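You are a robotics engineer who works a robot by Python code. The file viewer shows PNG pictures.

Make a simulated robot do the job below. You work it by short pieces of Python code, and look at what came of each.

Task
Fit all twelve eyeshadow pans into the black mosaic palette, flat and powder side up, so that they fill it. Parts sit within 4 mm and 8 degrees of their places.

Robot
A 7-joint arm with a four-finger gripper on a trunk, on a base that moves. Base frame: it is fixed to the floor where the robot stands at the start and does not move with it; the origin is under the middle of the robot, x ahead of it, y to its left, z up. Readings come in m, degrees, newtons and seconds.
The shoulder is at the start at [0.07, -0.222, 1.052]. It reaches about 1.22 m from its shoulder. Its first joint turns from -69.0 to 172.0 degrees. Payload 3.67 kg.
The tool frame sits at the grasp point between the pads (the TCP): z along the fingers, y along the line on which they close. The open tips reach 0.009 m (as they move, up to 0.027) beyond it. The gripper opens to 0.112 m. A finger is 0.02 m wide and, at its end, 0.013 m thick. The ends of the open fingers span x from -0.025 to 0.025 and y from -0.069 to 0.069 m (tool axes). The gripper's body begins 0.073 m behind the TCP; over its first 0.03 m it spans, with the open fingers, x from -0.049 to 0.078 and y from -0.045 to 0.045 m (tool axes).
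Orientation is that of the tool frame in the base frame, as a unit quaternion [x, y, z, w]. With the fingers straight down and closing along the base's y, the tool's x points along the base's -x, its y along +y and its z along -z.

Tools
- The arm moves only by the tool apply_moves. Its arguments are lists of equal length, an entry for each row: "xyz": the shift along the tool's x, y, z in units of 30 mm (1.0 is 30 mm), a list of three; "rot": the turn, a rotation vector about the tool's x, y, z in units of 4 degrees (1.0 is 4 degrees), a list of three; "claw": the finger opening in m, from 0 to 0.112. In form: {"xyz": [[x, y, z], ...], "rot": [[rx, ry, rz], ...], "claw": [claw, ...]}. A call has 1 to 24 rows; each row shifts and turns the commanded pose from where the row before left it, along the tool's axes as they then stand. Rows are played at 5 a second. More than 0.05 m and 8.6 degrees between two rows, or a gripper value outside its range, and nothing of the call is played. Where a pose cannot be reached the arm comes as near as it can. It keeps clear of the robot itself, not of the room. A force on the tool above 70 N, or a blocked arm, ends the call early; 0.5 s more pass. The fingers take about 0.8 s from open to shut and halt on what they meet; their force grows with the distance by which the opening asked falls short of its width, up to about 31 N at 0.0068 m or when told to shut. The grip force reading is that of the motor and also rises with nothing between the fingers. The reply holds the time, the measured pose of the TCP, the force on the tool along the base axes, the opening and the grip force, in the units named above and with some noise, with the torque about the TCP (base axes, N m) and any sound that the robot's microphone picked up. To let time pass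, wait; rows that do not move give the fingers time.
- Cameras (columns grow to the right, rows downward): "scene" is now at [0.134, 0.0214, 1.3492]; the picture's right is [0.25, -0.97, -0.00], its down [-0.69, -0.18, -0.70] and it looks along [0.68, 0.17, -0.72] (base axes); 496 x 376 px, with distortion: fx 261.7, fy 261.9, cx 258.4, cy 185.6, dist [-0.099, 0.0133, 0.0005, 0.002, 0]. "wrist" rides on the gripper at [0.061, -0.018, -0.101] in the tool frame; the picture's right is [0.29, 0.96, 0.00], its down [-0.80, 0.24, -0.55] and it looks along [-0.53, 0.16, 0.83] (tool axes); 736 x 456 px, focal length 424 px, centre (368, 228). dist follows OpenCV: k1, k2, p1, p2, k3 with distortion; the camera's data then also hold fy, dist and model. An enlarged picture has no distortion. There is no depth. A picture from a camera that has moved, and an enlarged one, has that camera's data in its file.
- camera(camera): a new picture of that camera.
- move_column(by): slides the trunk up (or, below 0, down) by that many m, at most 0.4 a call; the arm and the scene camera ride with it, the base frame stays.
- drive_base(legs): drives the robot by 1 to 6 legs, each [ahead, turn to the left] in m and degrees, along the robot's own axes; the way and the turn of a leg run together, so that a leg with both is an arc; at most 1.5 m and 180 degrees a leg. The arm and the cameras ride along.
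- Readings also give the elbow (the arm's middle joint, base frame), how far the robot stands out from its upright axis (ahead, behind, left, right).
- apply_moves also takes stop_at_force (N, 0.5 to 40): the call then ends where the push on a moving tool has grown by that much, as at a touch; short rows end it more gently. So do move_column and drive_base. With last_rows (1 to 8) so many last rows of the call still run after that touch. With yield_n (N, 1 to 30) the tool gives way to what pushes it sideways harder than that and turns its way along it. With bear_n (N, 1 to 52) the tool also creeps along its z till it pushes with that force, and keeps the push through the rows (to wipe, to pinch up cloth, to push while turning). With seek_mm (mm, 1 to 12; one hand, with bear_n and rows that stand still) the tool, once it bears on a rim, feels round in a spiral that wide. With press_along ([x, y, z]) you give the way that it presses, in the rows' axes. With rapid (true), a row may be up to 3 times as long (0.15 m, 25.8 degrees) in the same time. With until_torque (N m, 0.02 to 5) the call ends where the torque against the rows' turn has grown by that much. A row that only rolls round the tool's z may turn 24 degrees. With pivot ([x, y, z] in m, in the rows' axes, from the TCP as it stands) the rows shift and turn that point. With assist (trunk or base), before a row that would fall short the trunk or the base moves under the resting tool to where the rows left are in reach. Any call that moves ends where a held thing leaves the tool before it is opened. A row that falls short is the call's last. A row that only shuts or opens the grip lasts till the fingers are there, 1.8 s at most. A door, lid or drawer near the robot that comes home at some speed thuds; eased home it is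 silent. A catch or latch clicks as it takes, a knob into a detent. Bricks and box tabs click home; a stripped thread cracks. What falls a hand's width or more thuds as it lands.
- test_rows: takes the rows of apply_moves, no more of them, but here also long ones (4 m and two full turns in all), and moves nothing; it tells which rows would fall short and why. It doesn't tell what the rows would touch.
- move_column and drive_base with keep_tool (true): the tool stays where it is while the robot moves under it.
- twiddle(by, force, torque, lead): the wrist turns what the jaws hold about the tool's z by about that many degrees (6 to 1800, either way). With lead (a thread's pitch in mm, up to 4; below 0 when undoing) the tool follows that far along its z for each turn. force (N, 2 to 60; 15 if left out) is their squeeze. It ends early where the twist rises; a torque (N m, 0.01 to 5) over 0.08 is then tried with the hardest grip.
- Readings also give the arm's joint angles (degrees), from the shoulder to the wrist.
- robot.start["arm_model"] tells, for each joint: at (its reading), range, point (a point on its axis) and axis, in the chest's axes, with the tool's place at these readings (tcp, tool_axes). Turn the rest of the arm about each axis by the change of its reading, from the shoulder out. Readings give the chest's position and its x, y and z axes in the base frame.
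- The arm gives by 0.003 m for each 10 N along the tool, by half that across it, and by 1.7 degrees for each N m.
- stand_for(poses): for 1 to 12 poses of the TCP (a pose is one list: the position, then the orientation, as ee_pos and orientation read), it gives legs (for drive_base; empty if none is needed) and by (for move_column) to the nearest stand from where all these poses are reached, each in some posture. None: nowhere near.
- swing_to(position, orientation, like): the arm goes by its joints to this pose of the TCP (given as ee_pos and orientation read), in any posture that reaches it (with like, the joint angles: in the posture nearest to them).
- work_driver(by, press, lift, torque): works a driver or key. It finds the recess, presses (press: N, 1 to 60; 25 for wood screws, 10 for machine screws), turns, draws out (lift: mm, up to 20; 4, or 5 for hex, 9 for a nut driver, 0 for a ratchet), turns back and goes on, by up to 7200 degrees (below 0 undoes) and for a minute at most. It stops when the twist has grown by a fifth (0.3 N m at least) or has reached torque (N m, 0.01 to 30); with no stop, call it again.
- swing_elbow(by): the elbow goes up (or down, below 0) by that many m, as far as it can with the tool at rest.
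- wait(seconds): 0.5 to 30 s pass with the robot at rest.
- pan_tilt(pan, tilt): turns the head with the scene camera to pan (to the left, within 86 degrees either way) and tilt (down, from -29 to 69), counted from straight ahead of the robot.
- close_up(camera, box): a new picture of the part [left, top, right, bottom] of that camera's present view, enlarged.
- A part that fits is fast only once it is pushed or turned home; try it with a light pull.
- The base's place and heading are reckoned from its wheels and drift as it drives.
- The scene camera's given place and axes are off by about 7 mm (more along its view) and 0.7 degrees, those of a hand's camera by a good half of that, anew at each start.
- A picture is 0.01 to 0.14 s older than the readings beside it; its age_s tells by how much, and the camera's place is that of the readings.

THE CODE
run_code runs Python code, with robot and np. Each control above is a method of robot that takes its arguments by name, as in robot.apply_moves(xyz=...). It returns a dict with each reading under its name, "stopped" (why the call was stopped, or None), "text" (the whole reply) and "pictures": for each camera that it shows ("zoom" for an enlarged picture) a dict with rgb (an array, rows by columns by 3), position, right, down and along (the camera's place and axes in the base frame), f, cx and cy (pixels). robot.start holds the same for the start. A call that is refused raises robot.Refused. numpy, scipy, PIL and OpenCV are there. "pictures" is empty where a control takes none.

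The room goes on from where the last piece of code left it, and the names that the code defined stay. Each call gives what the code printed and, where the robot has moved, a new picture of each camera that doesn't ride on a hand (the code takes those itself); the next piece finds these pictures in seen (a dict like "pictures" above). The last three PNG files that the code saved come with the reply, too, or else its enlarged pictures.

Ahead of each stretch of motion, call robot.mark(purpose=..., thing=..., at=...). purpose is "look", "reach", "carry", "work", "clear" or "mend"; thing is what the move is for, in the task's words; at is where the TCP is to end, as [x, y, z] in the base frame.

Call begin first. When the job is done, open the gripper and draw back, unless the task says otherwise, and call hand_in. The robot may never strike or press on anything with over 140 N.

Request:
begin()

```text
The code runs in /workdir/runs/start0.
time: 0.0
ee_pos: [0.3081, 0.3128, 1.121]
orientation: [-0.001, 1.0, 0.001, -0.001]
contact_force: [-0.3, 0.6, 0.4]
moment: [0.0, 0.04, -0.04]
gripper_width: 0.112
finger_force: 0.0
joint angles: [122.7, -6.2, 103.2, 107.0, 123.6, 88.4, -63.4]
elbow: [0.4976, -0.1305, 1.3333]
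trunk travel left (down, up): [-0.5, 0.34]
robot x, y, heading: [-0.0016, 0.0004, 0.0]
stands out: [0.595, 0.28, 0.391, 0.3]
chest position: [0.0007, 0.0004, 1.0512]
chest axes: [[1.0, 0.0, -0.0001], [0.0, 1.0, 0.0], [0.0001, 0.0, 1.0]]
head pan, tilt: [14.4, 45.6]
at 0 s; pictures: scene
```

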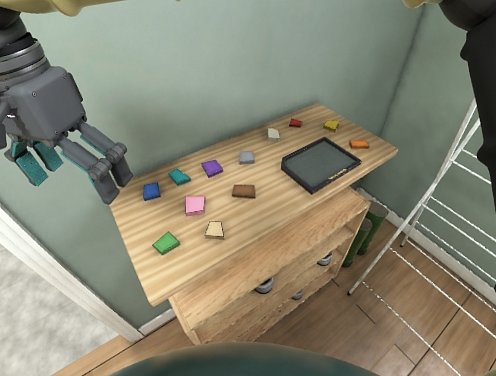

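```python
import json
print({k:v for k,v in robot.start.items() if k not in ('pictures',)})
p=robot.start['pictures']['scene']
print({k:v for k,v in p.items() if k!='rgb'})
from PIL import Image
r1=robot.close_up(camera='scene',box=[265,125,375,205])
r2=robot.close_up(camera='scene',box=[130,140,280,265])
r3=robot.close_up(camera='scene',box=[255,95,385,175])
for r in (r1,r2,r3):
    z=r['pictures']['zoom']; print(z['rgb'].shape,{k:v for k,v in z.items() if k!='rgb'})
```

```text
{'stopped': None, 'text': 'time: 0.0\nee_pos: [0.3081, 0.3128, 1.121]\norientation: [-0.001, 1.0, 0.001, -0.001]\ncontact_force: [-0.3, 0.6, 0.4]\nmoment: [0.0, 0.04, -0.04]\ngripper_width: 0.112\nfinger_force: 0.0\njoint angles: [122.7, -6.2, 103.2, 107.0, 123.6, 88.4, -63.4]\nelbow: [0.4976, -0.1305, 1.3333]\ntrunk travel left (down, up): [-0.5, 0.34]\nrobot x, y, heading: [-0.0016, 0.0004, 0.0]\nstands out: [0.595, 0.28, 0.391, 0.3]\nchest position: [0.0007, 0.0004, 1.0512]\nchest axes: [[1.0, 0.0, -0.0001], [0.0, 1.0, 0.0], [0.0001, 0.0, 1.0]]\nhead pan, tilt: [14.4, 45.6]', 'time': 0.0, 'ee_pos': [0.3081, 0.3128, 1.121], 'orientation': [-0.001, 1.0, 0.001, -0.001], 'contact_force': [-0.3, 0.6, 0.4], 'moment': [0.0, 0.04, -0.04], 'gripper_width': 0.112, 'finger_force': 0.0, 'joint angles': [122.7, -6.2, 103.2, 107.0, 123.6, 88.4, -63.4], 'elbow': [0.4976, -0.1305, 1.3333], 'trunk travel left (down, up)': [-0.5, 0.34], 'robot x, y, heading': [-0.0016, 0.0004, 0.0], 'stands out': [0.595, 0.28, 0.391, 0.3], 'chest position': [0.0007, 0.0004, 1.0512], 'chest axes': [[1.0, 0.0, -0.0001], [0.0, 1.0, 0.0], [0.0001, 0.0, 1.0]], 'head pan, tilt': [14.4, 45.6], 'arm_model': {'at': [122.69, -6.18, 103.23, 107.02, 123.6, 88.45, -63.41], 'range': [[-66.0, 170.0], [-23.0, 147.0], [-147.0, 147.0], [2.0, 144.0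], [-164.0, 164.0], [-115.0, 115.0], [-172.0, 172.0]], 'point': [[0.0698, -0.1361, 0.0001], [0.0698, -0.2214, 0.0001], [0.2004, -0.2046, 0.0839], [0.4972, -0.13, 0.2843], [0.4554, 0.0214, 0.3004], [0.3093, 0.3132, 0.2915], [0.3094, 0.3132, 0.2365]], 'axis': [[0.0, -1.0, 0.0], [0.5402, 0.0, -0.8415], [0.8366, 0.1077, 0.537], [-0.5051, -0.2275, 0.8325], [-0.4475, 0.8939, -0.0273], [-0.8942, -0.4476, -0.0001], [0.0002, -0.0001, -1.0]], 'slides': [False, False, False, False, False, False, False], 'tcp': [0.3094, 0.3131, 0.07], 'tool_axes': [[-1.0, 0.0, -0.0002], [0.0, 1.0, -0.0001], [0.0002, -0.0001, -1.0]]}}
{'position': array([0.134 , 0.0214, 1.3492]), 'right': array([ 2.491e-01, -9.685e-01, -1.000e-04]), 'down': array([-0.6925, -0.178 , -0.6991]), 'along': array([ 0.677 ,  0.1742, -0.7151]), 'f': 261.7, 'cx': 258.4, 'cy': 185.6, 'fy': 261.9, 'dist': array([-0.099 ,  0.0133,  0.0005,  0.002 ,  0.    ]), 'model': 'radial', 'age_s': 0.027}
(375, 496, 3) {'position': array([0.134 , 0.0214, 1.3492]), 'right': array([ 2.491e-01, -9.685e-01, -1.000e-04]), 'down': array([-0.6925, -0.178 , -0.6991]), 'along': array([ 0.677 ,  0.1742, -0.7151]), 'f': 1152.3, 'cx': -29.4, 'cy': 280.6, 'age_s': 0.027}
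(375, 496, 3) {'position': array([0.134 , 0.0214, 1.3492]), 'right': array([ 2.491e-01, -9.685e-01, -1.000e-04]), 'down': array([-0.6925, -0.178 , -0.6991]), 'along': array([ 0.677 ,  0.1742, -0.7151]), 'f': 760.0, 'cx': 409.9, 'cy': 136.3, 'age_s': 0.027}
(375, 496, 3) {'position': array([0.134 , 0.0214, 1.3492]), 'right': array([ 2.491e-01, -9.685e-01, -1.000e-04]), 'down': array([-0.6925, -0.178 , -0.6991]), 'along': array([ 0.677 ,  0.1742, -0.7151]), 'f': 966.9, 'cx': 12.7, 'cy': 380.2, 'age_s': 0.027}
at 0 s; pictures: 002_zoom.png, 003_zoom.png, 004_zoom.png
```

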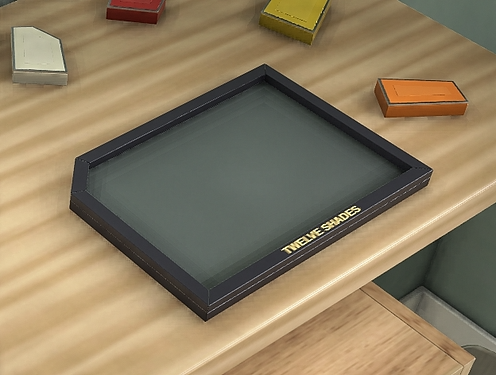

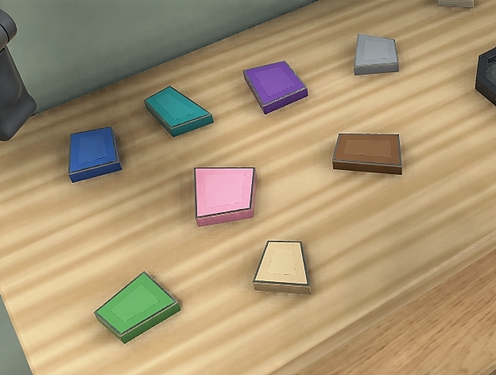

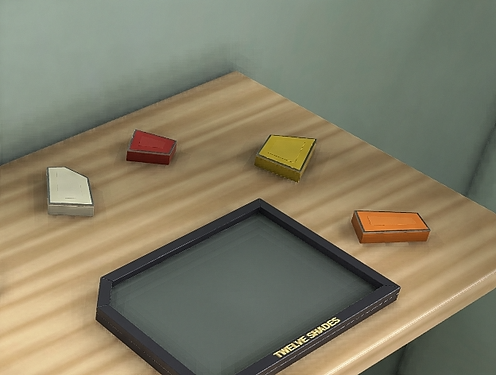

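```python
r=robot.camera(camera='wrist')
w0=r['pictures']['wrist']
print({k:v for k,v in w0.items() if k!='rgb'})
Image.fromarray(w0['rgb']).save('w0.png')
import os; print(os.getcwd(), os.listdir('.'))
```

```text
{'position': array([0.2483, 0.2939, 1.2226]), 'right': array([-2.866e-01,  9.580e-01, -5.000e-04]), 'down': array([0.7968, 0.2387, 0.5552]), 'along': array([ 0.532 ,  0.1587, -0.8318]), 'f': 423.7, 'cx': 368.0, 'cy': 228.0, 'age_s': 0.047}
/workdir/runs/start0 ['now.json', '.link', '.new', '.mark', '.shown', 'printed.txt', 'w0.png', 'pics']
at 0 s; pictures: w0.png
```

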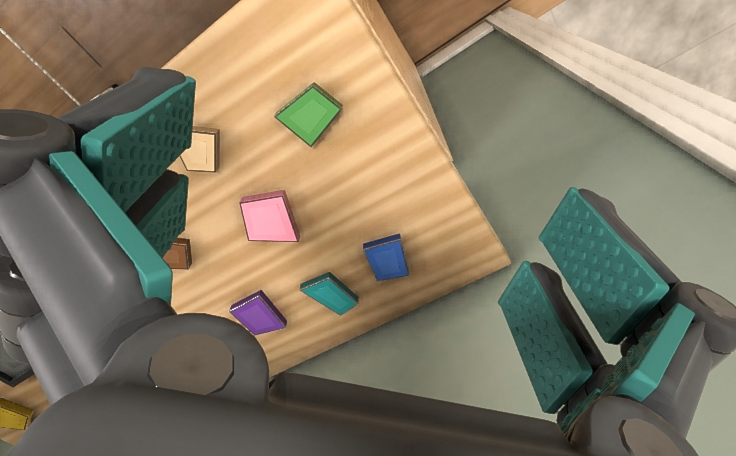

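```python
import cv2, pickle
cent={'green':(166,243),'cream':(215,230),'pink':(195,205),'blue':(151,191),'teal':(179,177),'purple':(212,168),'brown':(244,191),'grey':(247,157),'white':(274,134),'red':(295,123),'yellow':(331,125),'orange':(359,144)}
Z0={}
for n,(u,v) in cent.items():
    r=robot.close_up(camera='scene',box=[u-24,v-18,u+24,v+18])
    Z0[n]=r['pictures']['zoom']
    print(n,Z0[n]['f'],Z0[n]['rgb'].shape)
def sheet(ims,cols,fn,scale=1.0):
    h,w=ims[0].shape[:2]
    rows=(len(ims)+cols-1)//cols
    S=np.zeros((rows*h,cols*w,3),np.uint8)
    for i,im in enumerate(ims):
        S[(i//cols)*h:(i//cols)*h+im.shape[0],(i%cols)*w:(i%cols)*w+im.shape[1]]=im
    if scale!=1: S=cv2.resize(S,None,fx=scale,fy=scale,interpolation=cv2.INTER_CUBIC)
    Image.fromarray(S).save(fn)
names=list(cent)
sheet([Z0[n]['rgb'] for n in names[:6]],3,'s1.png')
sheet([Z0[n]['rgb'] for n in names[6:]],3,'s2.png')
```

```text
green 2544.0 (375, 496, 3)
cream 2652.2 (375, 496, 3)
pink 2636.2 (375, 496, 3)
blue 2549.0 (375, 496, 3)
teal 2609.9 (375, 496, 3)
purple 2663.0 (375, 496, 3)
brown 2695.8 (375, 496, 3)
grey 2690.3 (375, 496, 3)
white 2679.3 (375, 496, 3)
red 2649.8 (375, 496, 3)
yellow 2609.9 (375, 496, 3)
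orange 2563.9 (375, 496, 3)
at 0 s; pictures: s1.png, s2.png
```

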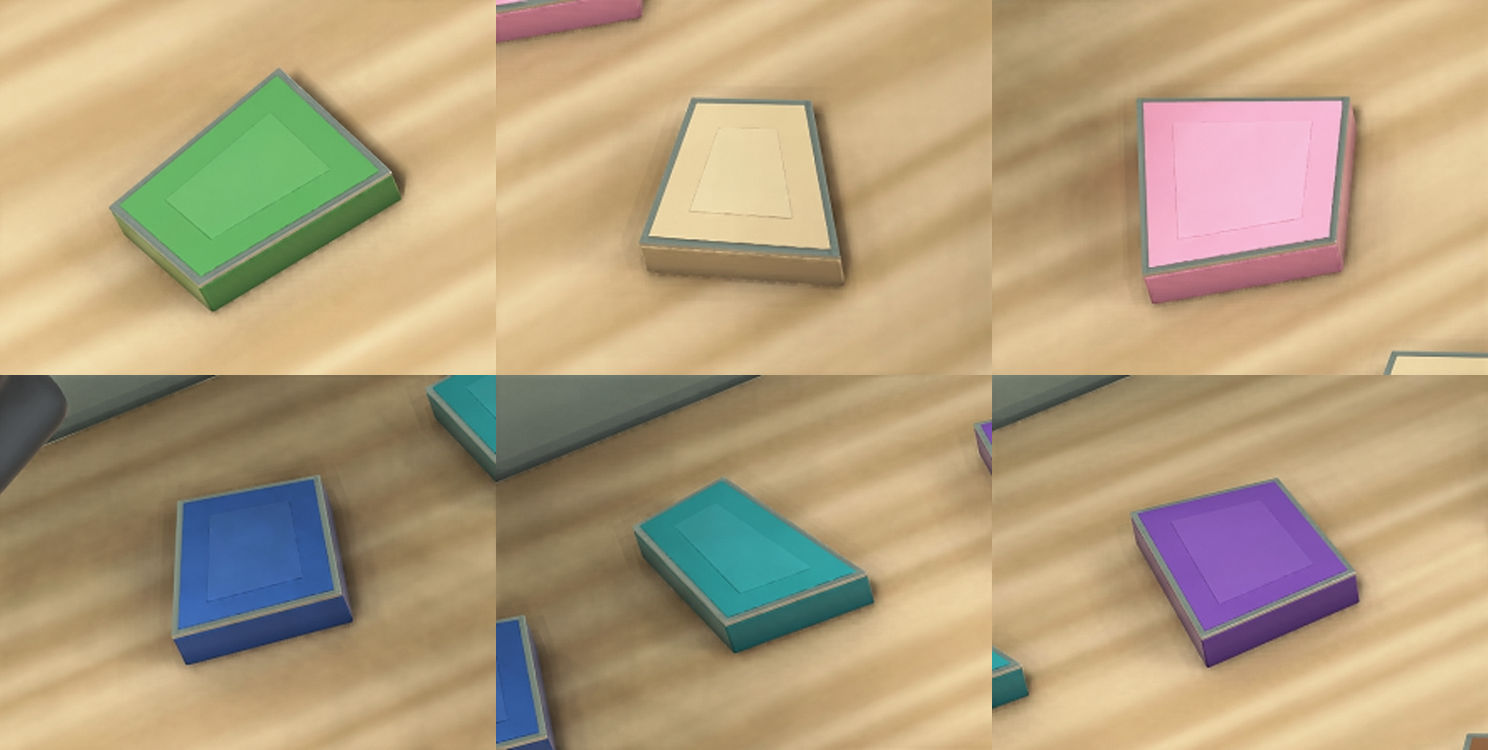

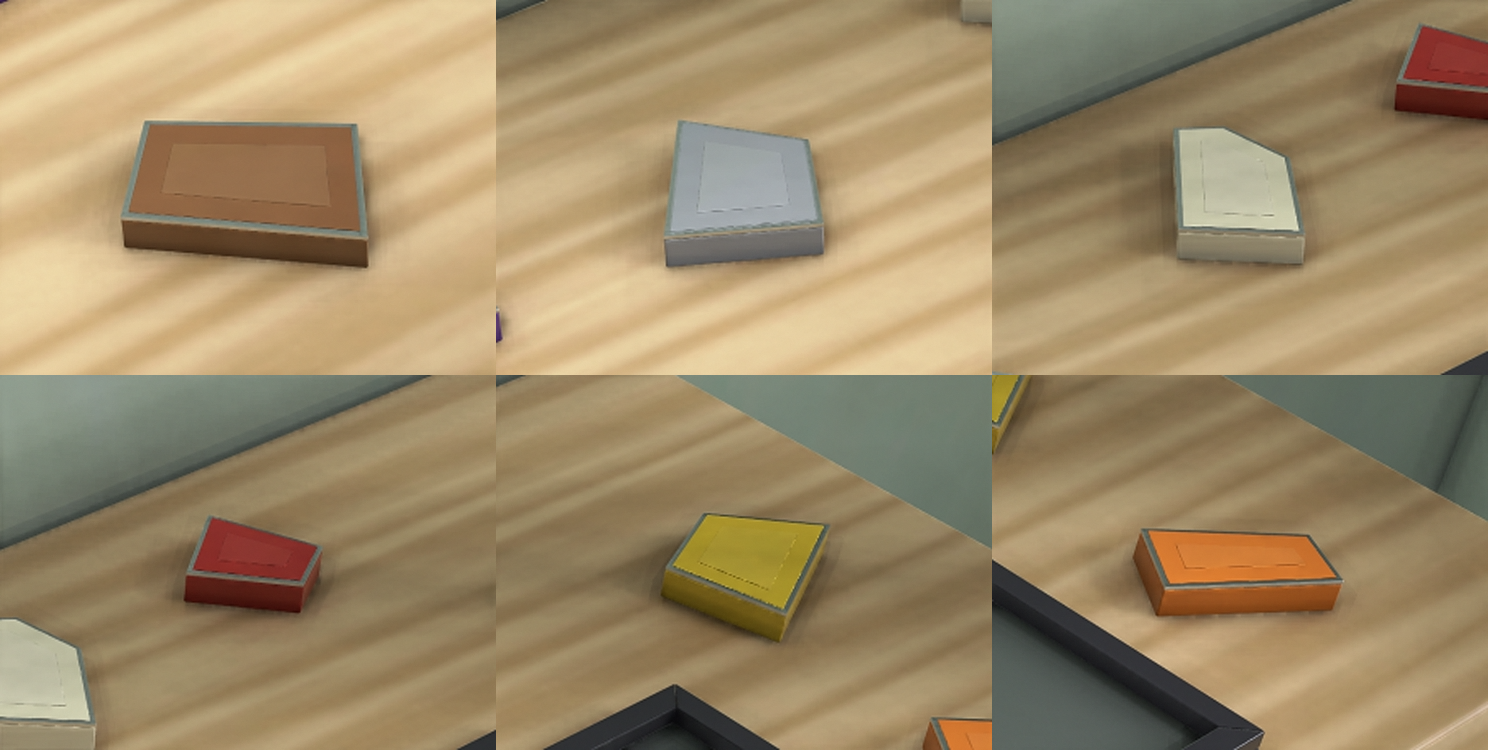

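```python
wc={'green':(309,114),'pink':(270,216),'blue':(386,258),'teal':(329,293),'purple':(258,313)}
W0={}
for n,(u,v) in wc.items():
    r=robot.close_up(camera='wrist',box=[u-61,v-38,u+61,v+38])
    W0[n]=r['pictures']['zoom']; print(n,W0[n]['f'],W0[n]['rgb'].shape)
sheet([W0[n]['rgb'] for n in wc],2,'s1.png')
PZ={}
for n,(u,v) in {'cut':(287,163),'far':(324,143),'right':(355,163),'near':(312,186)}.items():
    r=robot.close_up(camera='scene',box=[u-24,v-18,u+24,v+18])
    PZ[n]=r['pictures']['zoom']
sheet([PZ[n]['rgb'] for n in PZ],2,'s2.png',1.5)
```

```text
green 2542.2 (456, 736, 3)
pink 2542.2 (456, 736, 3)
blue 2542.2 (456, 736, 3)
teal 2542.2 (456, 736, 3)
purple 2542.2 (456, 736, 3)
at 0 s; pictures: s1.png, s2.png
```

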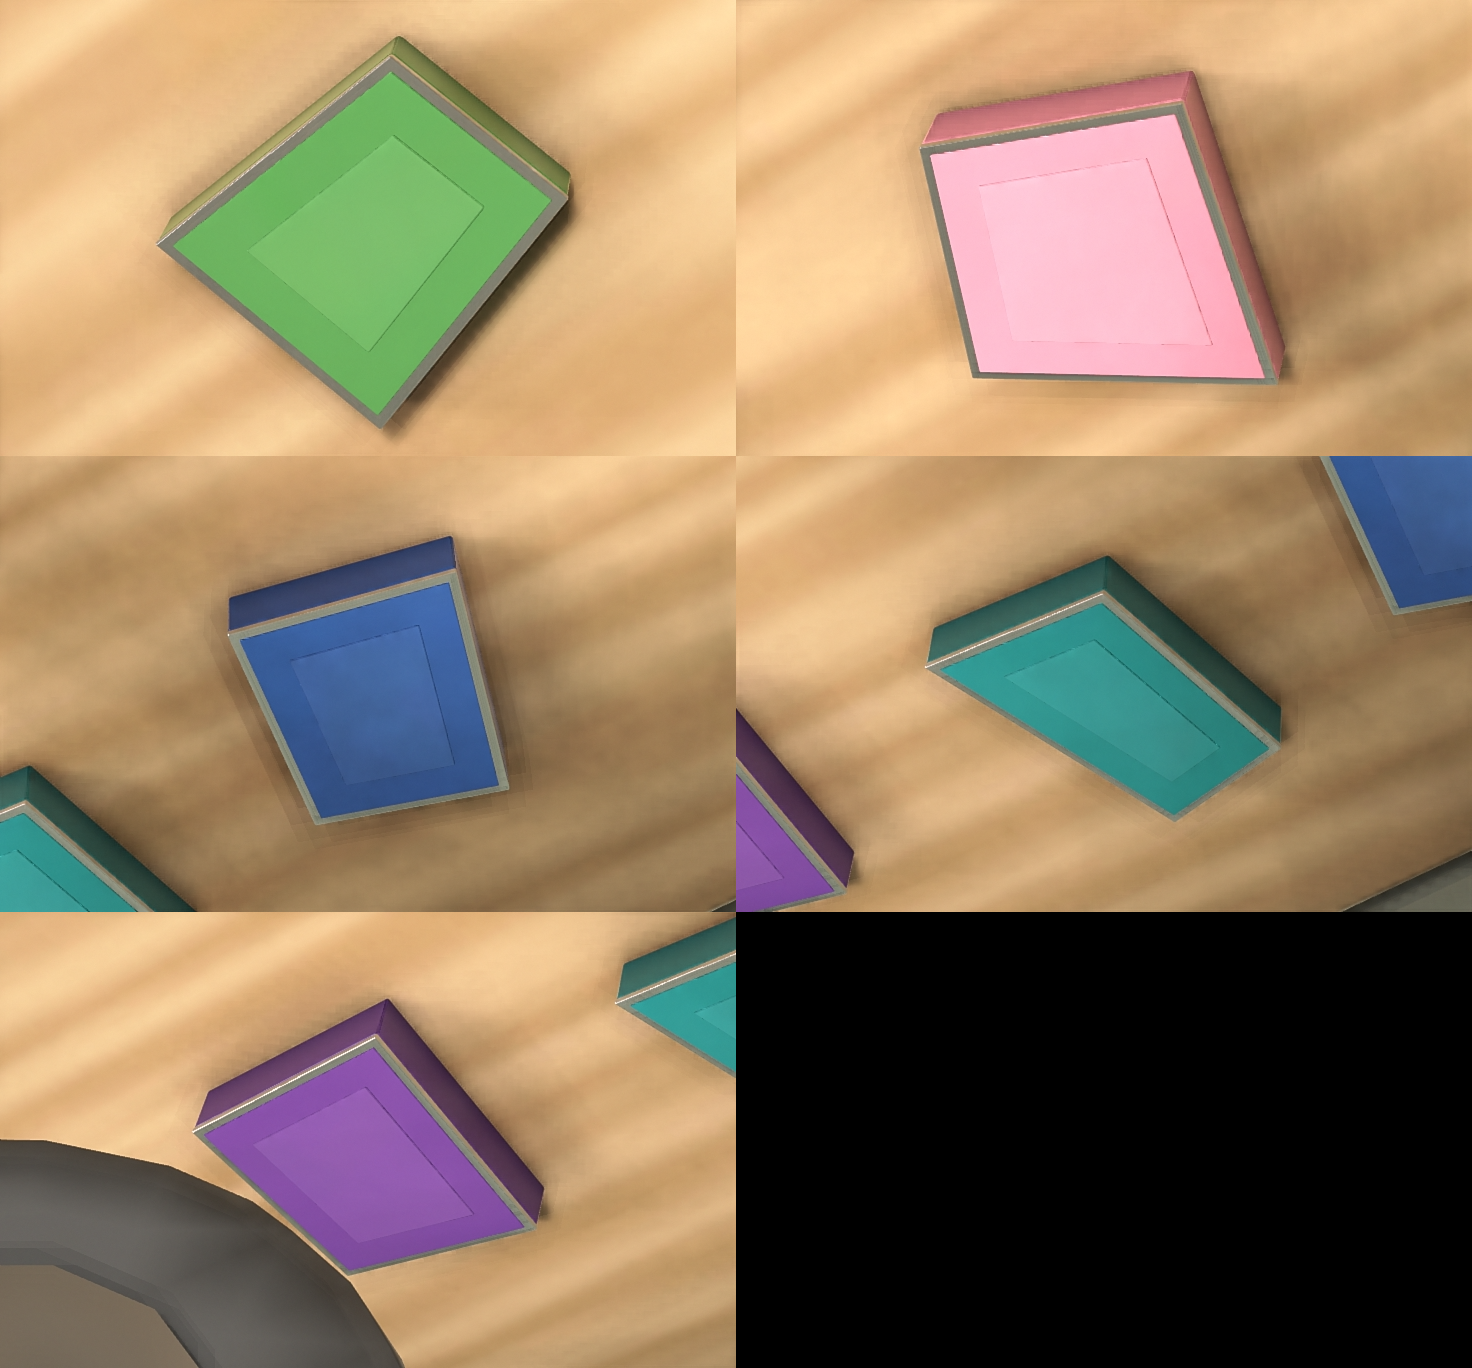

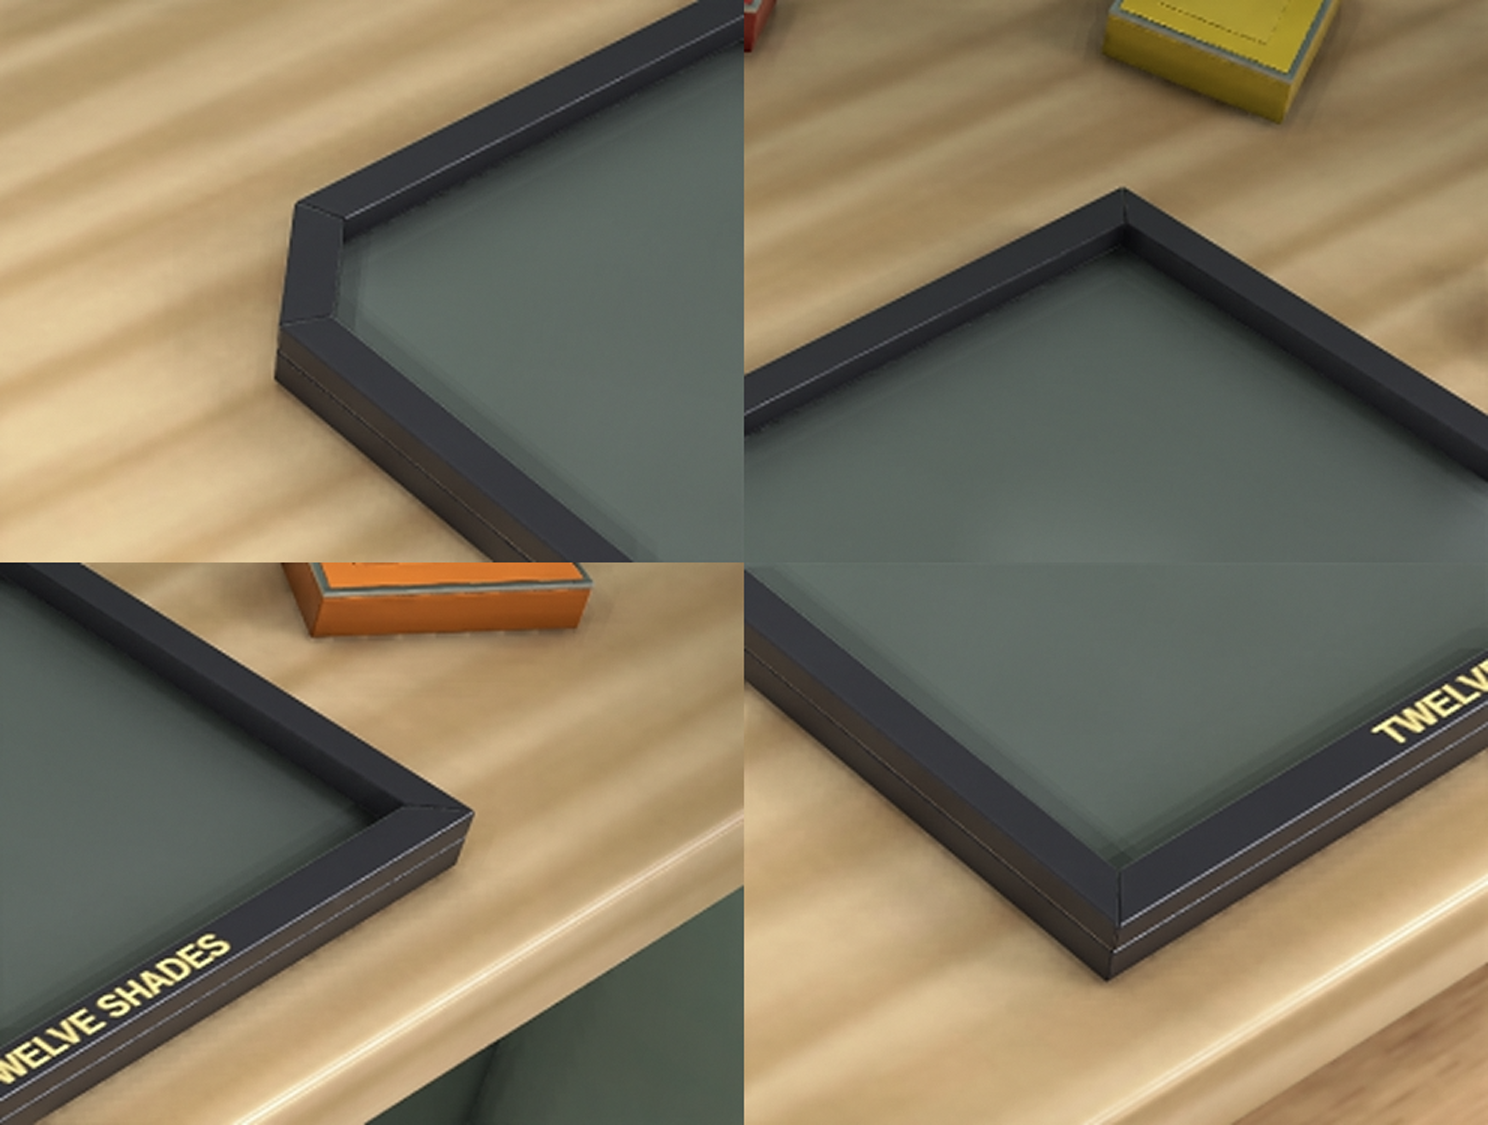

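```python
def ray(p,uv):
    uv=np.atleast_2d(np.array(uv,float))
    if 'dist' in p and p.get('dist') is not None:
        K=np.array([[p['f'],0,p['cx']],[0,p.get('fy',p['f']),p['cy']],[0,0,1]])
        n=cv2.undistortPoints(uv.reshape(-1,1,2),K,np.array(p['dist'])).reshape(-1,2)
    else:
        n=(uv-[p['cx'],p['cy']])/p['f']
    d=n[:,:1]*p['right']+n[:,1:]*p['down']+p['along']
    return d/np.linalg.norm(d,axis=1,keepdims=True)
def onz(p,uv,z):
    d=ray(p,uv); t=(z-p['position'][2])/d[:,2]
    return p['position']+d*t[:,None]
def proj(p,X):
    X=np.atleast_2d(X)-p['position']
    c=np.stack([X@p['right'],X@p['down'],X@p['along']],1)
    if 'dist' in p and p.get('dist') is not None:
        K=np.array([[p['f'],0,p['cx']],[0,p.get('fy',p['f']),p['cy']],[0,0,1]])
        return cv2.projectPoints(c,np.zeros(3),np.zeros(3),K,np.array(p['dist']))[0].reshape(-1,2)
    return c[:,:2]/c[:,2:]*p['f']+[p['cx'],p['cy']]
def tri(ps,uvs):
    A=np.zeros((3,3));b=np.zeros(3);L=[]
    for p,uv in zip(ps,uvs):
        d=ray(p,uv)[0];M=np.eye(3)-np.outer(d,d);A+=M;b+=M@p['position'];L.append((M,p['position']))
    X=np.linalg.solve(A,b)
    return X,[np.linalg.norm(M@(X-o)) for M,o in L]
SC={'green':[(110,208),(279,68),(392,171),(201,285)],
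'cream':[(692,98),(812,100),(840,257),(640,244)],
'pink':[(1137,98),(1349,97),(1336,243),(1144,273)],
'blue':[(177,501),(320,475),(342,595),(172,637)],
'teal':[(634,527),(724,477),(868,574),(727,625)],
'purple':[(1131,513),(1278,478),(1356,573),(1203,639)],
'brown':[(145,121),(357,124),(367,237),(121,217)],
'grey':[(679,120),(809,140),(823,225),(664,236)],
'white':[(1174,129),(1225,127),(1287,157),(1304,235),(1177,232)],
'red':[(208,516),(322,547),(305,585),(186,573)],
'yellow':[(705,513),(830,524),(786,614),(665,570)],
'orange':[(1141,529),(1311,535),(1343,581),(1166,588)]}
SC={n:np.array(v,float)%[496,375] for n,v in SC.items()}
WC={'green':[(568,197),(381,429),(157,244),(391,54)],
'pink':[(1277,384),(973,378),(920,149),(1183,101)],
'blue':[(509,790),(316,825),(229,634),(456,569)],
'teal':[(1280,748),(1175,821),(925,667),(1104,590)],
'purple':[(536,1228),(349,1276),(193,1132),(376,1035)]}
WC={n:np.array(v,float)%[736,456] for n,v in WC.items()}
np.set_printoptions(precision=4,suppress=True,linewidth=150)
for n in WC:
    for a,b in zip(SC[n],WC[n]):
        X,e=tri([Z0[n],W0[n]],[a,b]);print(n,X,np.round(e,4))
```

```text
green [0.3569 0.3061 0.8826] [0.0033 0.0033]
green [0.3969 0.2889 0.8831] [0.0029 0.0029]
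green [0.38   0.2538 0.8816] [0.0029 0.0029]
green [0.3457 0.2791 0.8816] [0.0031 0.0031]
pink [0.4974 0.2982 0.8845] [0.0019 0.0019]
pink [0.5116 0.2504 0.883 ] [0.002 0.002]
pink [0.4708 0.2366 0.8816] [0.0024 0.0024]
pink [0.4505 0.2741 0.8831] [0.002 0.002]
blue [0.5025 0.4144 0.8898] [0.0021 0.0021]
blue [0.5217 0.386  0.8872] [0.0018 0.0018]
blue [0.4873 0.3606 0.8855] [0.0023 0.0023]
blue [0.4627 0.3915 0.8879] [0.0022 0.0022]
teal [0.5583 0.3759 0.8867] [0.0016 0.0016]
teal [0.5821 0.3625 0.8863] [0.0014 0.0014]
teal [0.5597 0.311  0.8842] [0.0017 0.0017]
teal [0.5332 0.3371 0.8846] [0.0015 0.0015]
purple [0.6208 0.308  0.8839] [0.0013 0.0013]
purple [0.6456 0.2759 0.8827] [0.0013 0.0013]
purple [0.6157 0.2426 0.8819] [0.0016 0.0016]
purple [0.5814 0.2715 0.8825] [0.0015 0.0015]
at 0 s; pictures: none, as the robot has not moved
```

```python
ZT=0.884
def area(P): return 0.5*np.sum(P[:,0]*np.roll(P[:,1],-1)-P[:,1]*np.roll(P[:,0],-1))
def ccw(P): return P if area(P)>0 else P[::-1].copy()
def describe(P):
    E=np.roll(P,-1,0)-P; L=np.linalg.norm(E,axis=1)
    a=np.degrees(np.arctan2(E[:,1],E[:,0])); ang=180-((a-np.roll(a,1))%360)
    return L,ang
def cen(P):
    c=P[:,0]*np.roll(P[:,1],-1)-P[:,1]*np.roll(P[:,0],-1)
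    return ((P+np.roll(P,-1,0))*c[:,None]).sum(0)/(3*c.sum())
P0={n:ccw(onz(Z0[n],SC[n],ZT)[:,:2]) for n in SC}
for n,P in P0.items():
    L,a=describe(P); print(n,cen(P),np.round(L*1000,1),np.round(a,1),round(area(P)*1e6))
print('sum',sum(area(P) for P in P0.values())*1e6)
for n in WC:
    P=ccw(onz(W0[n],WC[n],ZT)[:,:2]);L,a=describe(P); print('w',n,cen(P),np.round(L*1000,1),np.round(a,1),round(area(P)*1e6))
def height(p,top,bot,z):
    X=onz(p,top,z)[0]
    hs=np.linspace(0,0.03,301); uv=proj(p,X-np.outer(hs,[0,0,1])); e=np.linalg.norm(uv-bot,axis=1); return hs[e.argmin()],e.min()
for n,t,b in [('green',(201,285),(213,311)),('cream',(840,257),(844,285)),('pink',(1144,273),(1153,303)),('blue',(172,637),(186,664)),('brown',(367,237),(367,266)),('white',(1304,235),(1303,264)),('yellow',(786,614),(779,641)),('orange',(1343,581),(1334,609))]:
    print(n,height(Z0[n],np.array(t)%[496,375],np.array(b)%[496,375],ZT))
def t15(u,v): return np.array([(u+.5)/1.5-.5,(v+.5)/1.5-.5])%[496,375]
print('pal outer h',height(PZ['near'],t15(1119,927),t15(1109,980),ZT),height(PZ['right'],t15(473,813),t15(456,864),ZT), height(PZ['cut'],t15(281,325),t15(275,378),ZT))
print('pal inner h',height(PZ['far'],t15(1127,224),t15(1126,246),ZT),height(PZ['cut'],t15(345,219),t15(344,242),ZT))
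for z in (0.884,0.887):
    inner=np.array([onz(PZ[k],t15(*uv),z)[0,:2] for k,uv in [('near',(1120,870)),('right',(403,805)),('far',(1127,224)),('cut',(345,219)),('cut',(332,316))]])
    outer=np.array([onz(PZ[k],t15(*uv),z)[0,:2] for k,uv in [('near',(1119,927)),('right',(473,813)),('far',(1124,188)),('cut',(297,203)),('cut',(281,325))]])
    print(inner,describe(inner),area(inner)*1e6); print(describe(outer))
```

```text
green [0.3667 0.2807] [42.6 39.7 43.9 29.7] [104.1  79.5  86.9  89.4] 1484
cream [0.4242 0.1924] [41.7 40.9 26.  37.6] [ 85.4  72.  104.9  97.8] 1296
pink [0.4797 0.2648] [42.5 44.4 50.3 53.9] [91.2 97.3 94.  77.5] 2259
blue [0.4932 0.3901] [40.1 45.3 35.3 48.3] [85.8 88.2 96.5 89.5] 1760
teal [0.5573 0.3457] [37.1 58.5 27.4 48.5] [101.8  69.4  95.   93.8] 1678
purple [0.6118 0.2734] [44.3 45.6 40.3 55.3] [ 83.4  91.6 101.8  83.2] 2115
brown [0.5517 0.1649] [58.  36.9 51.4 31.7] [89.8 79.6 95.3 95.3] 1864
grey [0.6774 0.1956] [42.4 36.5 37.4 49.7] [ 82.   89.4 110.4  78.1] 1683
white [0.8044 0.1463] [37.4 40.5 24.5 15.9 54.2] [ 91.8  83.7 135.7 134.3  94.5] 1821
red [0.8882 0.0895] [37.9 23.7 40.  35.6] [84.2 99.3 98.2 78.3] 1139
yellow [ 0.9071 -0.0283] [42.1 58.4 40.5 39.2] [ 97.2  79.2  73.8 109.8] 1956
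orange [ 0.8219 -0.114 ] [53.9 23.3 51.2 29.7] [ 86.6  86.8 100.3  86.3] 1387
sum 20443.46117831958
w green [0.3734 0.281 ] [42.2 39.2 43.4 29.4] [102.9  80.3  86.4  90.4] 1453
w pink [0.4847 0.2657] [42.3 43.3 49.6 53.8] [88.6 99.7 93.2 78.4] 2211
w blue [0.4982 0.3894] [39.3 44.2 34.3 48.1] [83.8 89.8 96.3 90. ] 1693
w teal [0.5615 0.3458] [37.2 57.5 27.1 48. ] [100.2  70.2  95.3  94.4] 1655
w purple [0.6157 0.2748] [44.3 44.8 39.8 54.6] [ 82.4  92.  101.5  84.1] 2072
green (np.float64(0.0101), np.float64(1.5060397957327802))
cream (np.float64(0.010299999999999998), np.float64(0.6669027823816978))
pink (np.float64(0.0107), np.float64(0.6057006079319427))
blue (np.float64(0.0101), np.float64(0.9422586907386556))
brown (np.float64(0.0101), np.float64(0.34918597282412506))
white (np.float64(0.010299999999999998), np.float64(1.0550727601284926))
yellow (np.float64(0.009999999999999998), np.float64(0.35424308235165103))
orange (np.float64(0.010199999999999999), np.float64(1.4584680510482835))
pal outer h (np.float64(0.012299999999999998), np.float64(0.9122338923227719)) (np.float64(0.012199999999999999), np.float64(1.1731134193144777)) (np.float64(0.0124), np.float64(1.1106749676798395))
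pal inner h (np.float64(0.004999999999999999), np.float64(2.440967448728054)) (np.float64(0.005299999999999999), np.float64(0.763967593605396))
[[ 0.6007  0.0036]
 [ 0.7388 -0.1074]
 [ 0.8162 -0.0118]
 [ 0.693   0.0883]
 [ 0.6664  0.0858]] (array([0.1772, 0.123 , 0.1587, 0.0267, 0.1053]), array([ 90.145 ,  90.1887,  90.1209, 135.4743, 134.0711])) 21750.278254999488
(array([0.1948, 0.1412, 0.1714, 0.0336, 0.1177]), array([ 90.0273,  90.1236,  89.9546, 135.014 , 134.8804]))
[[ 0.5977  0.0037]
 [ 0.7349 -0.1066]
 [ 0.8118 -0.0116]
 [ 0.6894  0.0879]
 [ 0.663   0.0854]] (array([0.176 , 0.1223, 0.1577, 0.0265, 0.1046]), array([ 90.145 ,  90.1887,  90.1209, 135.4743, 134.0711])) 21470.654700854288
(array([0.1935, 0.1403, 0.1702, 0.0334, 0.1169]), array([ 90.0273,  90.1236,  89.9546, 135.014 , 134.8804]))
at 0 s; pictures: none, as the robot has not moved
```

```python
import itertools
from scipy.optimize import least_squares
# quad versions (white: restore the cut corner)
def isect(a,b,c,d):
    A=np.array([b-a,c-d]).T; t=np.linalg.solve(A,c-a); return a+t[0]*(b-a)
Q={n:P*1000 for n,P in P0.items()}
w=Q['white']; Q['white']=np.array([w[0],w[1],isect(w[1],w[2],w[3],w[4]),w[4]])
D={n:describe(Q[n]) for n in Q}
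print(D['white'])
# palette frame: u along the lettered edge (near->right), v towards far. cut corner at u=0, v=max
def search(NC,NR,tl=3.0,ta=6.0):
    cells=[(i,j) for j in range(NR-1,-1,-1) for i in range(NC)]
    sols=[]
    # vertex k of rot r: 0 = bottom-left,1=bottom-right,2=top-right,3=top-left ; edge k from k to k+1
    def rec(k,asg,used,cost):
        if k==len(cells): sols.append((cost,dict(asg)));return
        i,j=cells[k]
        for n in Q:
            if n in used: continue
            if (k==0)!=(n=='white'): continue
            for r in range(4):
                if k==0 and r!=3: continue
                L=np.roll(D[n][0],-r);A=np.roll(D[n][1],-r)
                es=[]
                if i>0: es.append((L[3]-asg[(i-1,j)][2][1])/tl)
                if j<NR-1: es.append((L[2]-asg[(i,j+1)][2][0])/tl)
                a=lambda c,v: asg[c][3][v]
                if j==NR-1 and i>0: es.append((A[3]+a((i-1,j),2)-180)/ta)
                if i==0 and j<NR-1: es.append((A[3]+a((i,j+1),0)-180)/ta)
                if i>0 and j<NR-1: es.append((A[3]+a((i-1,j),2)+a((i,j+1),0)+a((i-1,j+1),1)-360)/ta)
                if i==NC-1: es.append((A[2]-90 if j==NR-1 else A[2]+a((i,j+1),1)-180)/ta)
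                if j==0: es.append((A[0]-90 if i==0 else A[0]+a((i-1,j),1)-180)/ta)
                if j==0 and i==NC-1: es.append((A[1]-90)/ta)
                if es and max(map(abs,es))>1: continue
                asg[(i,j)]=(n,r,L,A); rec(k+1,asg,used|{n},cost+sum(e*e for e in es)); del asg[(i,j)]
    rec(0,{},set(),0); sols.sort(key=lambda s:s[0]); return sols
for NC,NR in [(4,3),(3,4),(6,2)]:
    s=search(NC,NR); print(NC,NR,len(s))
    for c,a in s[:3]: print(round(c,2),{k:v[:2] for k,v in a.items()})
```

```text
(array([37.4332, 58.1123, 32.9874, 54.1746]), array([91.8267, 83.7055, 90.0031, 94.4647]))
4 3 0
3 4 0
6 2 0
at 0 s; pictures: none, as the robot has not moved
```

```python
def inflate(P,d):
    E=np.roll(P,-1,0)-P; N=np.stack([E[:,1],-E[:,0]],1)/np.linalg.norm(E,axis=1,keepdims=True)
    n=len(P); return np.array([isect(P[i-1]+d*N[i-1],P[i]+d*N[i-1],P[i]+d*N[i],P[(i+1)%n]+d*N[i]) for i in range(n)])
def R2(t): return np.array([[np.cos(t),-np.sin(t)],[np.sin(t),np.cos(t)]])
QI={n:inflate(Q[n],0.55) for n in Q}
items=[dict(s=frozenset([n]),P=QI[n],parts={n:QI[n]},c=0.0) for n in QI]
for it in items: it['D']=describe(it['P'])
def merges(a,b,tl=2.0,ta=4.0):
    out=[]
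    for i in range(4):
        for j in range(4):
            La,Aa=a['D'];Lb,Ab=b['D']
            e=[(La[i]-Lb[j])/(tl+0.015*La[i]),(Aa[i]+Ab[(j+1)%4]-180)/ta,(Aa[(i+1)%4]+Ab[j]-180)/ta]
            if max(map(abs,e))>1: continue
            p,q=a['P'][i],a['P'][(i+1)%4]; r,s=b['P'][(j+1)%4],b['P'][j]
            t=np.arctan2(*(q-p)[::-1])-np.arctan2(*(s-r)[::-1]); T=lambda X:(X-(r+s)/2)@R2(t).T+(p+q)/2
            Pb=T(b['P']); P=np.array([a['P'][(i+2)%4],a['P'][(i+3)%4],Pb[(j+2)%4],Pb[(j+3)%4]])
            parts=dict(a['parts']); parts.update({n:T(X) for n,X in b['parts'].items()})
            out.append(dict(s=a['s']|b['s'],P=P,parts=parts,c=a['c']+b['c']+sum(x*x for x in e),D=describe(P)))
    return out
lev={1:items}
for k in range(2,13):
    lev[k]=[]
    for m in range(1,k//2+1):
        for ia,a in enumerate(lev[m]):
            for ib,b in enumerate(lev[k-m]):
                if m==k-m and ib<=ia: continue
                if a['s']&b['s']: continue
                lev[k]+=merges(a,b)
    lev[k].sort(key=lambda x:x['c']); lev[k]=lev[k][:300]
    print(k,len(lev[k]))
for k in (2,3,4,5,6,12):
    for it in lev[k][:14]: print(k,round(it['c'],2),list(it['parts']),np.round(it['D'][0],1),np.round(it['D'][1],1))
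```

```text
109.5]
2 0.64 ['cream', 'white'] [42.1 86.2 34.  98.2] [ 70.3 105.9  90.5  93.3]
2 0.87 ['blue', 'white'] [ 41.3 105.5  34.  104.7] [87.1 88.9 89.5 94.5]
2 1.03 ['pink', 'purple'] [ 51.5 101.7  41.3 101.8] [ 94.9  79.3 102.8  83. ]
2 1.31 ['green', 'blue'] [43.7 77.4 49.4 71.9] [103.3  81.6  90.8  84.3]
2 1.34 ['pink', 'blue'] [ 51.5 101.5  36.4  94.9] [94.9 76.6 96.8 91.6]
3 0.06 ['pink', 'teal', 'grey'] [ 51.5 152.4  28.4 145.8] [93.5 77.8 95.2 93.5]
3 0.08 ['teal', 'pink', 'grey'] [ 28.4 145.8  51.5 152.4] [95.2 93.5 93.5 77.8]
3 0.25 ['purple', 'brown', 'red'] [ 45.4 135.9  32.8 140.4] [83.6 91.2 95.3 90. ]
3 0.27 ['brown', 'purple', 'red'] [ 32.8 140.4  45.4 135.9] [95.3 90.  83.6 91.2]
3 0.27 ['blue', 'purple', 'red'] [ 49.4 124.8  39.  117.6] [ 89.4  85.5  84.4 100.7]
3 0.32 ['red', 'blue', 'purple'] [ 39.  117.6  49.4 124.8] [ 84.4 100.7  89.4  85.5]
3 0.37 ['orange', 'pink', 'grey'] [ 55.1 117.   38.5 127.2] [ 86.4  85.1 110.6  77.9]
3 0.41 ['grey', 'pink', 'orange'] [ 38.5 127.2  55.1 117. ] [110.6  77.9  86.4  85.1]
3 0.49 ['pink', 'white', 'orange'] [ 43.5 114.8  59.3 113.6] [90.7 97.1 82.5 89.6]
3 0.6 ['white', 'pink', 'orange'] [ 59.3 113.6  43.5 114.8] [82.5 89.6 90.7 97.1]
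3 0.64 ['white', 'cream', 'yellow'] [ 34.  138.3  43.3 146.1] [90.3 93.2 97.4 79.1]
3 0.68 ['yellow', 'cream', 'white'] [ 43.3 146.1  34.  138.3] [97.4 79.1 90.3 93.2]
3 0.77 ['yellow', 'blue', 'purple'] [ 41.6 133.2  49.4 147.5] [ 74.1 109.9  89.7  86.3]
3 0.81 ['blue', 'purple', 'yellow'] [ 49.4 147.5  41.6 133.2] [ 89.7  86.3  74.1 109.9]
4 0.37 ['orange', 'pink', 'teal', 'grey'] [ 55.1 176.8  28.4 176.6] [86.3 85.1 95.1 93.6]
4 0.38 ['blue', 'purple', 'brown', 'red'] [ 49.4 177.1  32.8 176.8] [89.4 85.3 95.3 90.1]
4 0.38 ['teal', 'orange', 'pink', 'grey'] [ 28.4 176.6  55.1 176.8] [95.1 93.6 86.3 85.1]
4 0.38 ['orange', 'teal', 'pink', 'grey'] [ 55.1 176.8  28.4 176.6] [86.3 85.1 95.1 93.6]
4 0.39 ['blue', 'purple', 'brown', 'red'] [ 49.4 177.1  32.8 176.8] [89.4 85.3 95.3 90.1]
4 0.4 ['brown', 'blue', 'purple', 'red'] [ 32.8 176.8  49.4 177.1] [95.3 90.1 89.4 85.3]
4 0.41 ['teal', 'grey', 'pink', 'orange'] [ 28.4 176.6  55.1 176.8] [95.1 93.6 86.3 85.1]
4 0.42 ['teal', 'grey', 'pink', 'orange'] [ 28.4 176.6  55.1 176.8] [95.1 93.6 86.3 85.1]
4 0.42 ['blue', 'brown', 'purple', 'red'] [ 49.4 177.1  32.8 176.8] [89.4 85.3 95.3 90.1]
4 0.45 ['brown', 'red', 'blue', 'purple'] [ 32.8 176.8  49.4 177.1] [95.3 90.1 89.4 85.3]
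4 0.53 ['pink', 'grey', 'white', 'orange'] [ 38.5 165.8  59.3 151. ] [110.5  77.5  82.3  89.6]
4 0.53 ['grey', 'pink', 'white', 'orange'] [ 38.5 165.8  59.3 151. ] [110.5  77.5  82.3  89.6]
4 0.55 ['blue', 'purple', 'brown', 'red'] [92.9 82.3 83.9 82.3] [83.8 89.9 89.8 96.5]
4 0.59 ['white', 'orange', 'pink', 'grey'] [ 59.3 151.   38.5 165.8] [ 82.3  89.6 110.5  77.5]
5 0.55 ['teal', 'grey', 'pink', 'white', 'orange'] [ 28.4 215.2  59.3 210.9] [95.  93.3 82.1 89.6]
5 0.55 ['white', 'orange', 'pink', 'teal', 'grey'] [ 59.3 210.9  28.4 215.2] [82.1 89.6 95.  93.3]
5 0.56 ['teal', 'pink', 'grey', 'white', 'orange'] [ 28.4 215.2  59.3 210.9] [95.  93.3 82.1 89.6]
5 0.57 ['teal', 'grey', 'pink', 'white', 'orange'] [ 28.4 215.2  59.3 210.9] [95.  93.3 82.1 89.6]
5 0.57 ['white', 'orange', 'teal', 'pink', 'grey'] [ 59.3 210.9  28.4 215.2] [82.1 89.6 95.  93.3]
5 0.61 ['white', 'orange', 'pink', 'teal', 'grey'] [ 59.3 210.9  28.4 215.2] [82.1 89.6 95.  93.3]
5 0.62 ['teal', 'white', 'orange', 'pink', 'grey'] [ 28.4 215.2  59.3 210.9] [95.  93.3 82.1 89.6]
5 0.63 ['white', 'teal', 'orange', 'pink', 'grey'] [ 59.3 210.9  28.4 215.2] [82.1 89.6 95.  93.3]
5 0.63 ['white', 'orange', 'teal', 'pink', 'grey'] [ 59.3 210.9  28.4 215.2] [82.1 89.6 95.  93.3]
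5 0.66 ['white', 'teal', 'grey', 'pink', 'orange'] [ 59.3 210.9  28.4 215.2] [82.1 89.6 95.  93.3]
5 0.66 ['teal', 'white', 'grey', 'pink', 'orange'] [ 28.4 215.2  59.3 210.9] [95.  93.3 82.1 89.6]
5 0.66 ['white', 'teal', 'grey', 'pink', 'orange'] [ 59.3 210.9  28.4 215.2] [82.1 89.6 95.  93.3]
5 0.66 ['teal', 'grey', 'white', 'pink', 'orange'] [ 28.4 215.2  59.3 210.9] [95.  93.3 82.1 89.6]
5 0.68 ['teal', 'grey', 'white', 'pink', 'orange'] [ 28.4 215.2  59.3 210.9] [95.  93.3 82.1 89.6]
6 1.46 ['white', 'orange', 'pink', 'purple', 'brown', 'red'] [ 59.3 249.4  32.8 255.1] [83.1 90.9 95.9 90.1]
6 1.48 ['white', 'orange', 'pink', 'brown', 'purple', 'red'] [ 59.3 249.4  32.8 255.1] [83.1 90.9 95.9 90.1]
6 1.51 ['purple', 'brown', 'red', 'pink', 'white', 'orange'] [ 32.8 255.1  59.3 249.4] [95.9 90.1 83.1 90.9]
6 1.53 ['brown', 'purple', 'red', 'pink', 'white', 'orange'] [ 32.8 255.1  59.3 249.4] [95.9 90.1 83.1 90.9]
6 1.56 ['white', 'orange', 'brown', 'red', 'pink', 'purple'] [ 59.3 249.4  32.8 255.1] [83.1 90.9 95.9 90.1]
6 1.56 ['white', 'orange', 'pink', 'purple', 'brown', 'red'] [ 59.3 249.4  32.8 255.1] [83.1 90.9 95.9 90.1]
6 1.59 ['white', 'orange', 'pink', 'brown', 'purple', 'red'] [ 59.3 249.4  32.8 255.1] [83.1 90.9 95.9 90.1]
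6 1.59 ['brown', 'red', 'white', 'orange', 'pink', 'purple'] [ 32.8 255.1  59.3 249.4] [95.9 90.1 83.1 90.9]
6 1.59 ['white', 'brown', 'red', 'orange', 'pink', 'purple'] [ 59.3 249.4  32.8 255.1] [83.1 90.9 95.9 90.1]
6 1.61 ['white', 'orange', 'brown', 'pink', 'purple', 'red'] [ 59.3 249.4  32.8 255.1] [83.1 90.9 95.9 90.1]
6 1.62 ['white', 'pink', 'orange', 'purple', 'brown', 'red'] [ 59.3 249.4  32.8 255.1] [83.1 90.9 95.9 90.1]
6 1.62 ['purple', 'brown', 'red', 'white', 'pink', 'orange'] [ 32.8 255.1  59.3 249.4] [95.9 90.1 83.1 90.9]
6 1.62 ['white', 'orange', 'brown', 'red', 'pink', 'purple'] [ 59.3 249.4  32.8 255.1] [83.1 90.9 95.9 90.1]
6 1.62 ['brown', 'red', 'purple', 'pink', 'white', 'orange'] [ 32.8 255.1  59.3 249.4] [95.9 90.1 83.1 90.9]
12 2.79 ['white', 'green', 'cream', 'yellow', 'orange', 'pink', 'teal', 'grey', 'blue', 'purple', 'brown', 'red'] [179.2 122.8 176.6 121.9] [93.4 85.4 94.4 86.8]
12 2.8 ['white', 'green', 'cream', 'yellow', 'orange', 'pink', 'teal', 'grey', 'blue', 'purple', 'brown', 'red'] [179.2 122.8 176.6 121.9] [93.4 85.4 94.4 86.8]
12 2.8 ['white', 'green', 'cream', 'yellow', 'blue', 'purple', 'brown', 'red', 'teal', 'orange', 'pink', 'grey'] [179.2 122.8 176.6 121.9] [93.4 85.4 94.4 86.8]
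12 2.8 ['white', 'green', 'cream', 'yellow', 'blue', 'purple', 'brown', 'red', 'orange', 'teal', 'pink', 'grey'] [179.2 122.8 176.6 121.9] [93.4 85.4 94.4 86.8]
12 2.81 ['white', 'green', 'cream', 'yellow', 'orange', 'pink', 'teal', 'grey', 'brown', 'blue', 'purple', 'red'] [179.2 122.8 176.6 121.9] [93.4 85.4 94.4 86.8]
12 2.82 ['white', 'green', 'cream', 'yellow', 'teal', 'orange', 'pink', 'grey', 'blue', 'purple', 'brown', 'red'] [179.2 122.8 176.6 121.9] [93.4 85.4 94.4 86.8]
12 2.82 ['white', 'green', 'cream', 'yellow', 'orange', 'teal', 'pink', 'grey', 'blue', 'purple', 'brown', 'red'] [179.2 122.8 176.6 121.9] [93.4 85.4 94.4 86.8]
12 2.82 ['white', 'green', 'cream', 'yellow', 'teal', 'orange', 'pink', 'grey', 'brown', 'blue', 'purple', 'red'] [179.2 122.8 176.6 121.9] [93.4 85.4 94.4 86.8]
12 2.82 ['white', 'green', 'cream', 'yellow', 'orange', 'pink', 'teal', 'grey', 'blue', 'brown', 'purple', 'red'] [179.2 122.8 176.6 121.9] [93.4 85.4 94.4 86.8]
12 2.82 ['white', 'green', 'cream', 'yellow', 'orange', 'teal', 'pink', 'grey', 'brown', 'blue', 'purple', 'red'] [179.2 122.8 176.6 121.9] [93.4 85.4 94.4 86.8]
12 2.83 ['white', 'green', 'cream', 'yellow', 'blue', 'purple', 'brown', 'red', 'teal', 'grey', 'pink', 'orange'] [179.2 122.8 176.6 121.9] [93.4 85.4 94.4 86.8]
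12 2.84 ['white', 'green', 'cream', 'yellow', 'blue', 'purple', 'brown', 'red', 'teal', 'grey', 'pink', 'orange'] [179.2 122.8 176.6 121.9] [93.4 85.4 94.4 86.8]
12 2.84 ['white', 'green', 'cream', 'yellow', 'teal', 'orange', 'pink', 'grey', 'blue', 'brown', 'purple', 'red'] [179.2 122.8 176.6 121.9] [93.4 85.4 94.4 86.8]
12 2.84 ['white', 'green', 'cream', 'yellow', 'orange', 'teal', 'pink', 'grey', 'blue', 'brown', 'purple', 'red'] [179.2 122.8 176.6 121.9] [93.4 85.4 94.4 86.8]
at 0 s; pictures: none, as the robot has not moved
```

```python
S1=frozenset(['white','green','cream','yellow'])
for it in lev[4]:
    if it['s']==S1: print(round(it['c'],2),list(it['parts']),np.round(it['D'][0],1),np.round(it['D'][1],1))
L12=sorted(lev[12],key=lambda it: np.abs(it['D'][1]-90).sum())
for it in L12[:3]: print(round(it['c'],2),np.round(it['D'][0],1),np.round(it['D'][1],1))
COL={'green':(80,180,70),'cream':(240,215,160),'pink':(250,170,205),'blue':(50,90,180),'teal':(40,150,150),'purple':(130,65,180),'brown':(160,105,70),'grey':(160,165,180),'white':(225,225,205),'red':(165,40,45),'yellow':(195,170,35),'orange':(240,130,45)}
def draw(parts,extra=[],s=4,size=(900,700)):
    im=np.full((size[1],size[0],3),40,np.uint8); A=np.vstack(list(parts.values())); c=(A.min(0)+A.max(0))/2
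    T=lambda P:(np.stack([(P[:,0]-c[0])*s+size[0]/2,-(P[:,1]-c[1])*s+size[1]/2],1)*16).astype(np.int32)
    for n,P in parts.items():
        cv2.fillPoly(im,[T(P)],COL[n],cv2.LINE_AA,4); cv2.putText(im,n,tuple(int(x) for x in T(P).mean(0)/16-[25,0]),0,0.5,(0,0,0),1,cv2.LINE_AA)
    for P in extra: cv2.polylines(im,[T(P)],True,(255,255,255),1,cv2.LINE_AA,4)
    return im
it=L12[0]; e=it['P'][1]-it['P'][0] if it['D'][0][0]>150 else it['P'][2]-it['P'][1]
t=-np.arctan2(e[1],e[0])
Image.fromarray(draw({n:P@R2(t).T for n,P in it['parts'].items()})).save('s1.png')
```

```text
1.82 ['white', 'green', 'cream', 'yellow'] [ 34.  179.2  45.  176.7] [90.9 92.6 84.5 92. ]
1.87 ['green', 'white', 'cream', 'yellow'] [ 45.  176.7  34.  179.2] [84.5 92.  90.9 92.6]
1.92 ['green', 'yellow', 'cream', 'white'] [ 45.  176.7  34.  179.2] [84.5 92.  90.9 92.6]
1.98 ['white', 'cream', 'green', 'yellow'] [ 34.  179.2  45.  176.7] [90.9 92.6 84.5 92. ]
2.2 ['cream', 'white', 'green', 'yellow'] [ 34.  179.2  45.  176.7] [90.9 92.6 84.5 92. ]
3.22 [176.7 122.  176.8 122.7] [90.4 89.6 90.6 89.4]
3.22 [176.7 122.  176.8 122.7] [90.4 89.6 90.6 89.4]
3.22 [176.7 122.  176.8 122.7] [90.4 89.6 90.6 89.4]
at 0 s; pictures: s1.png
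```

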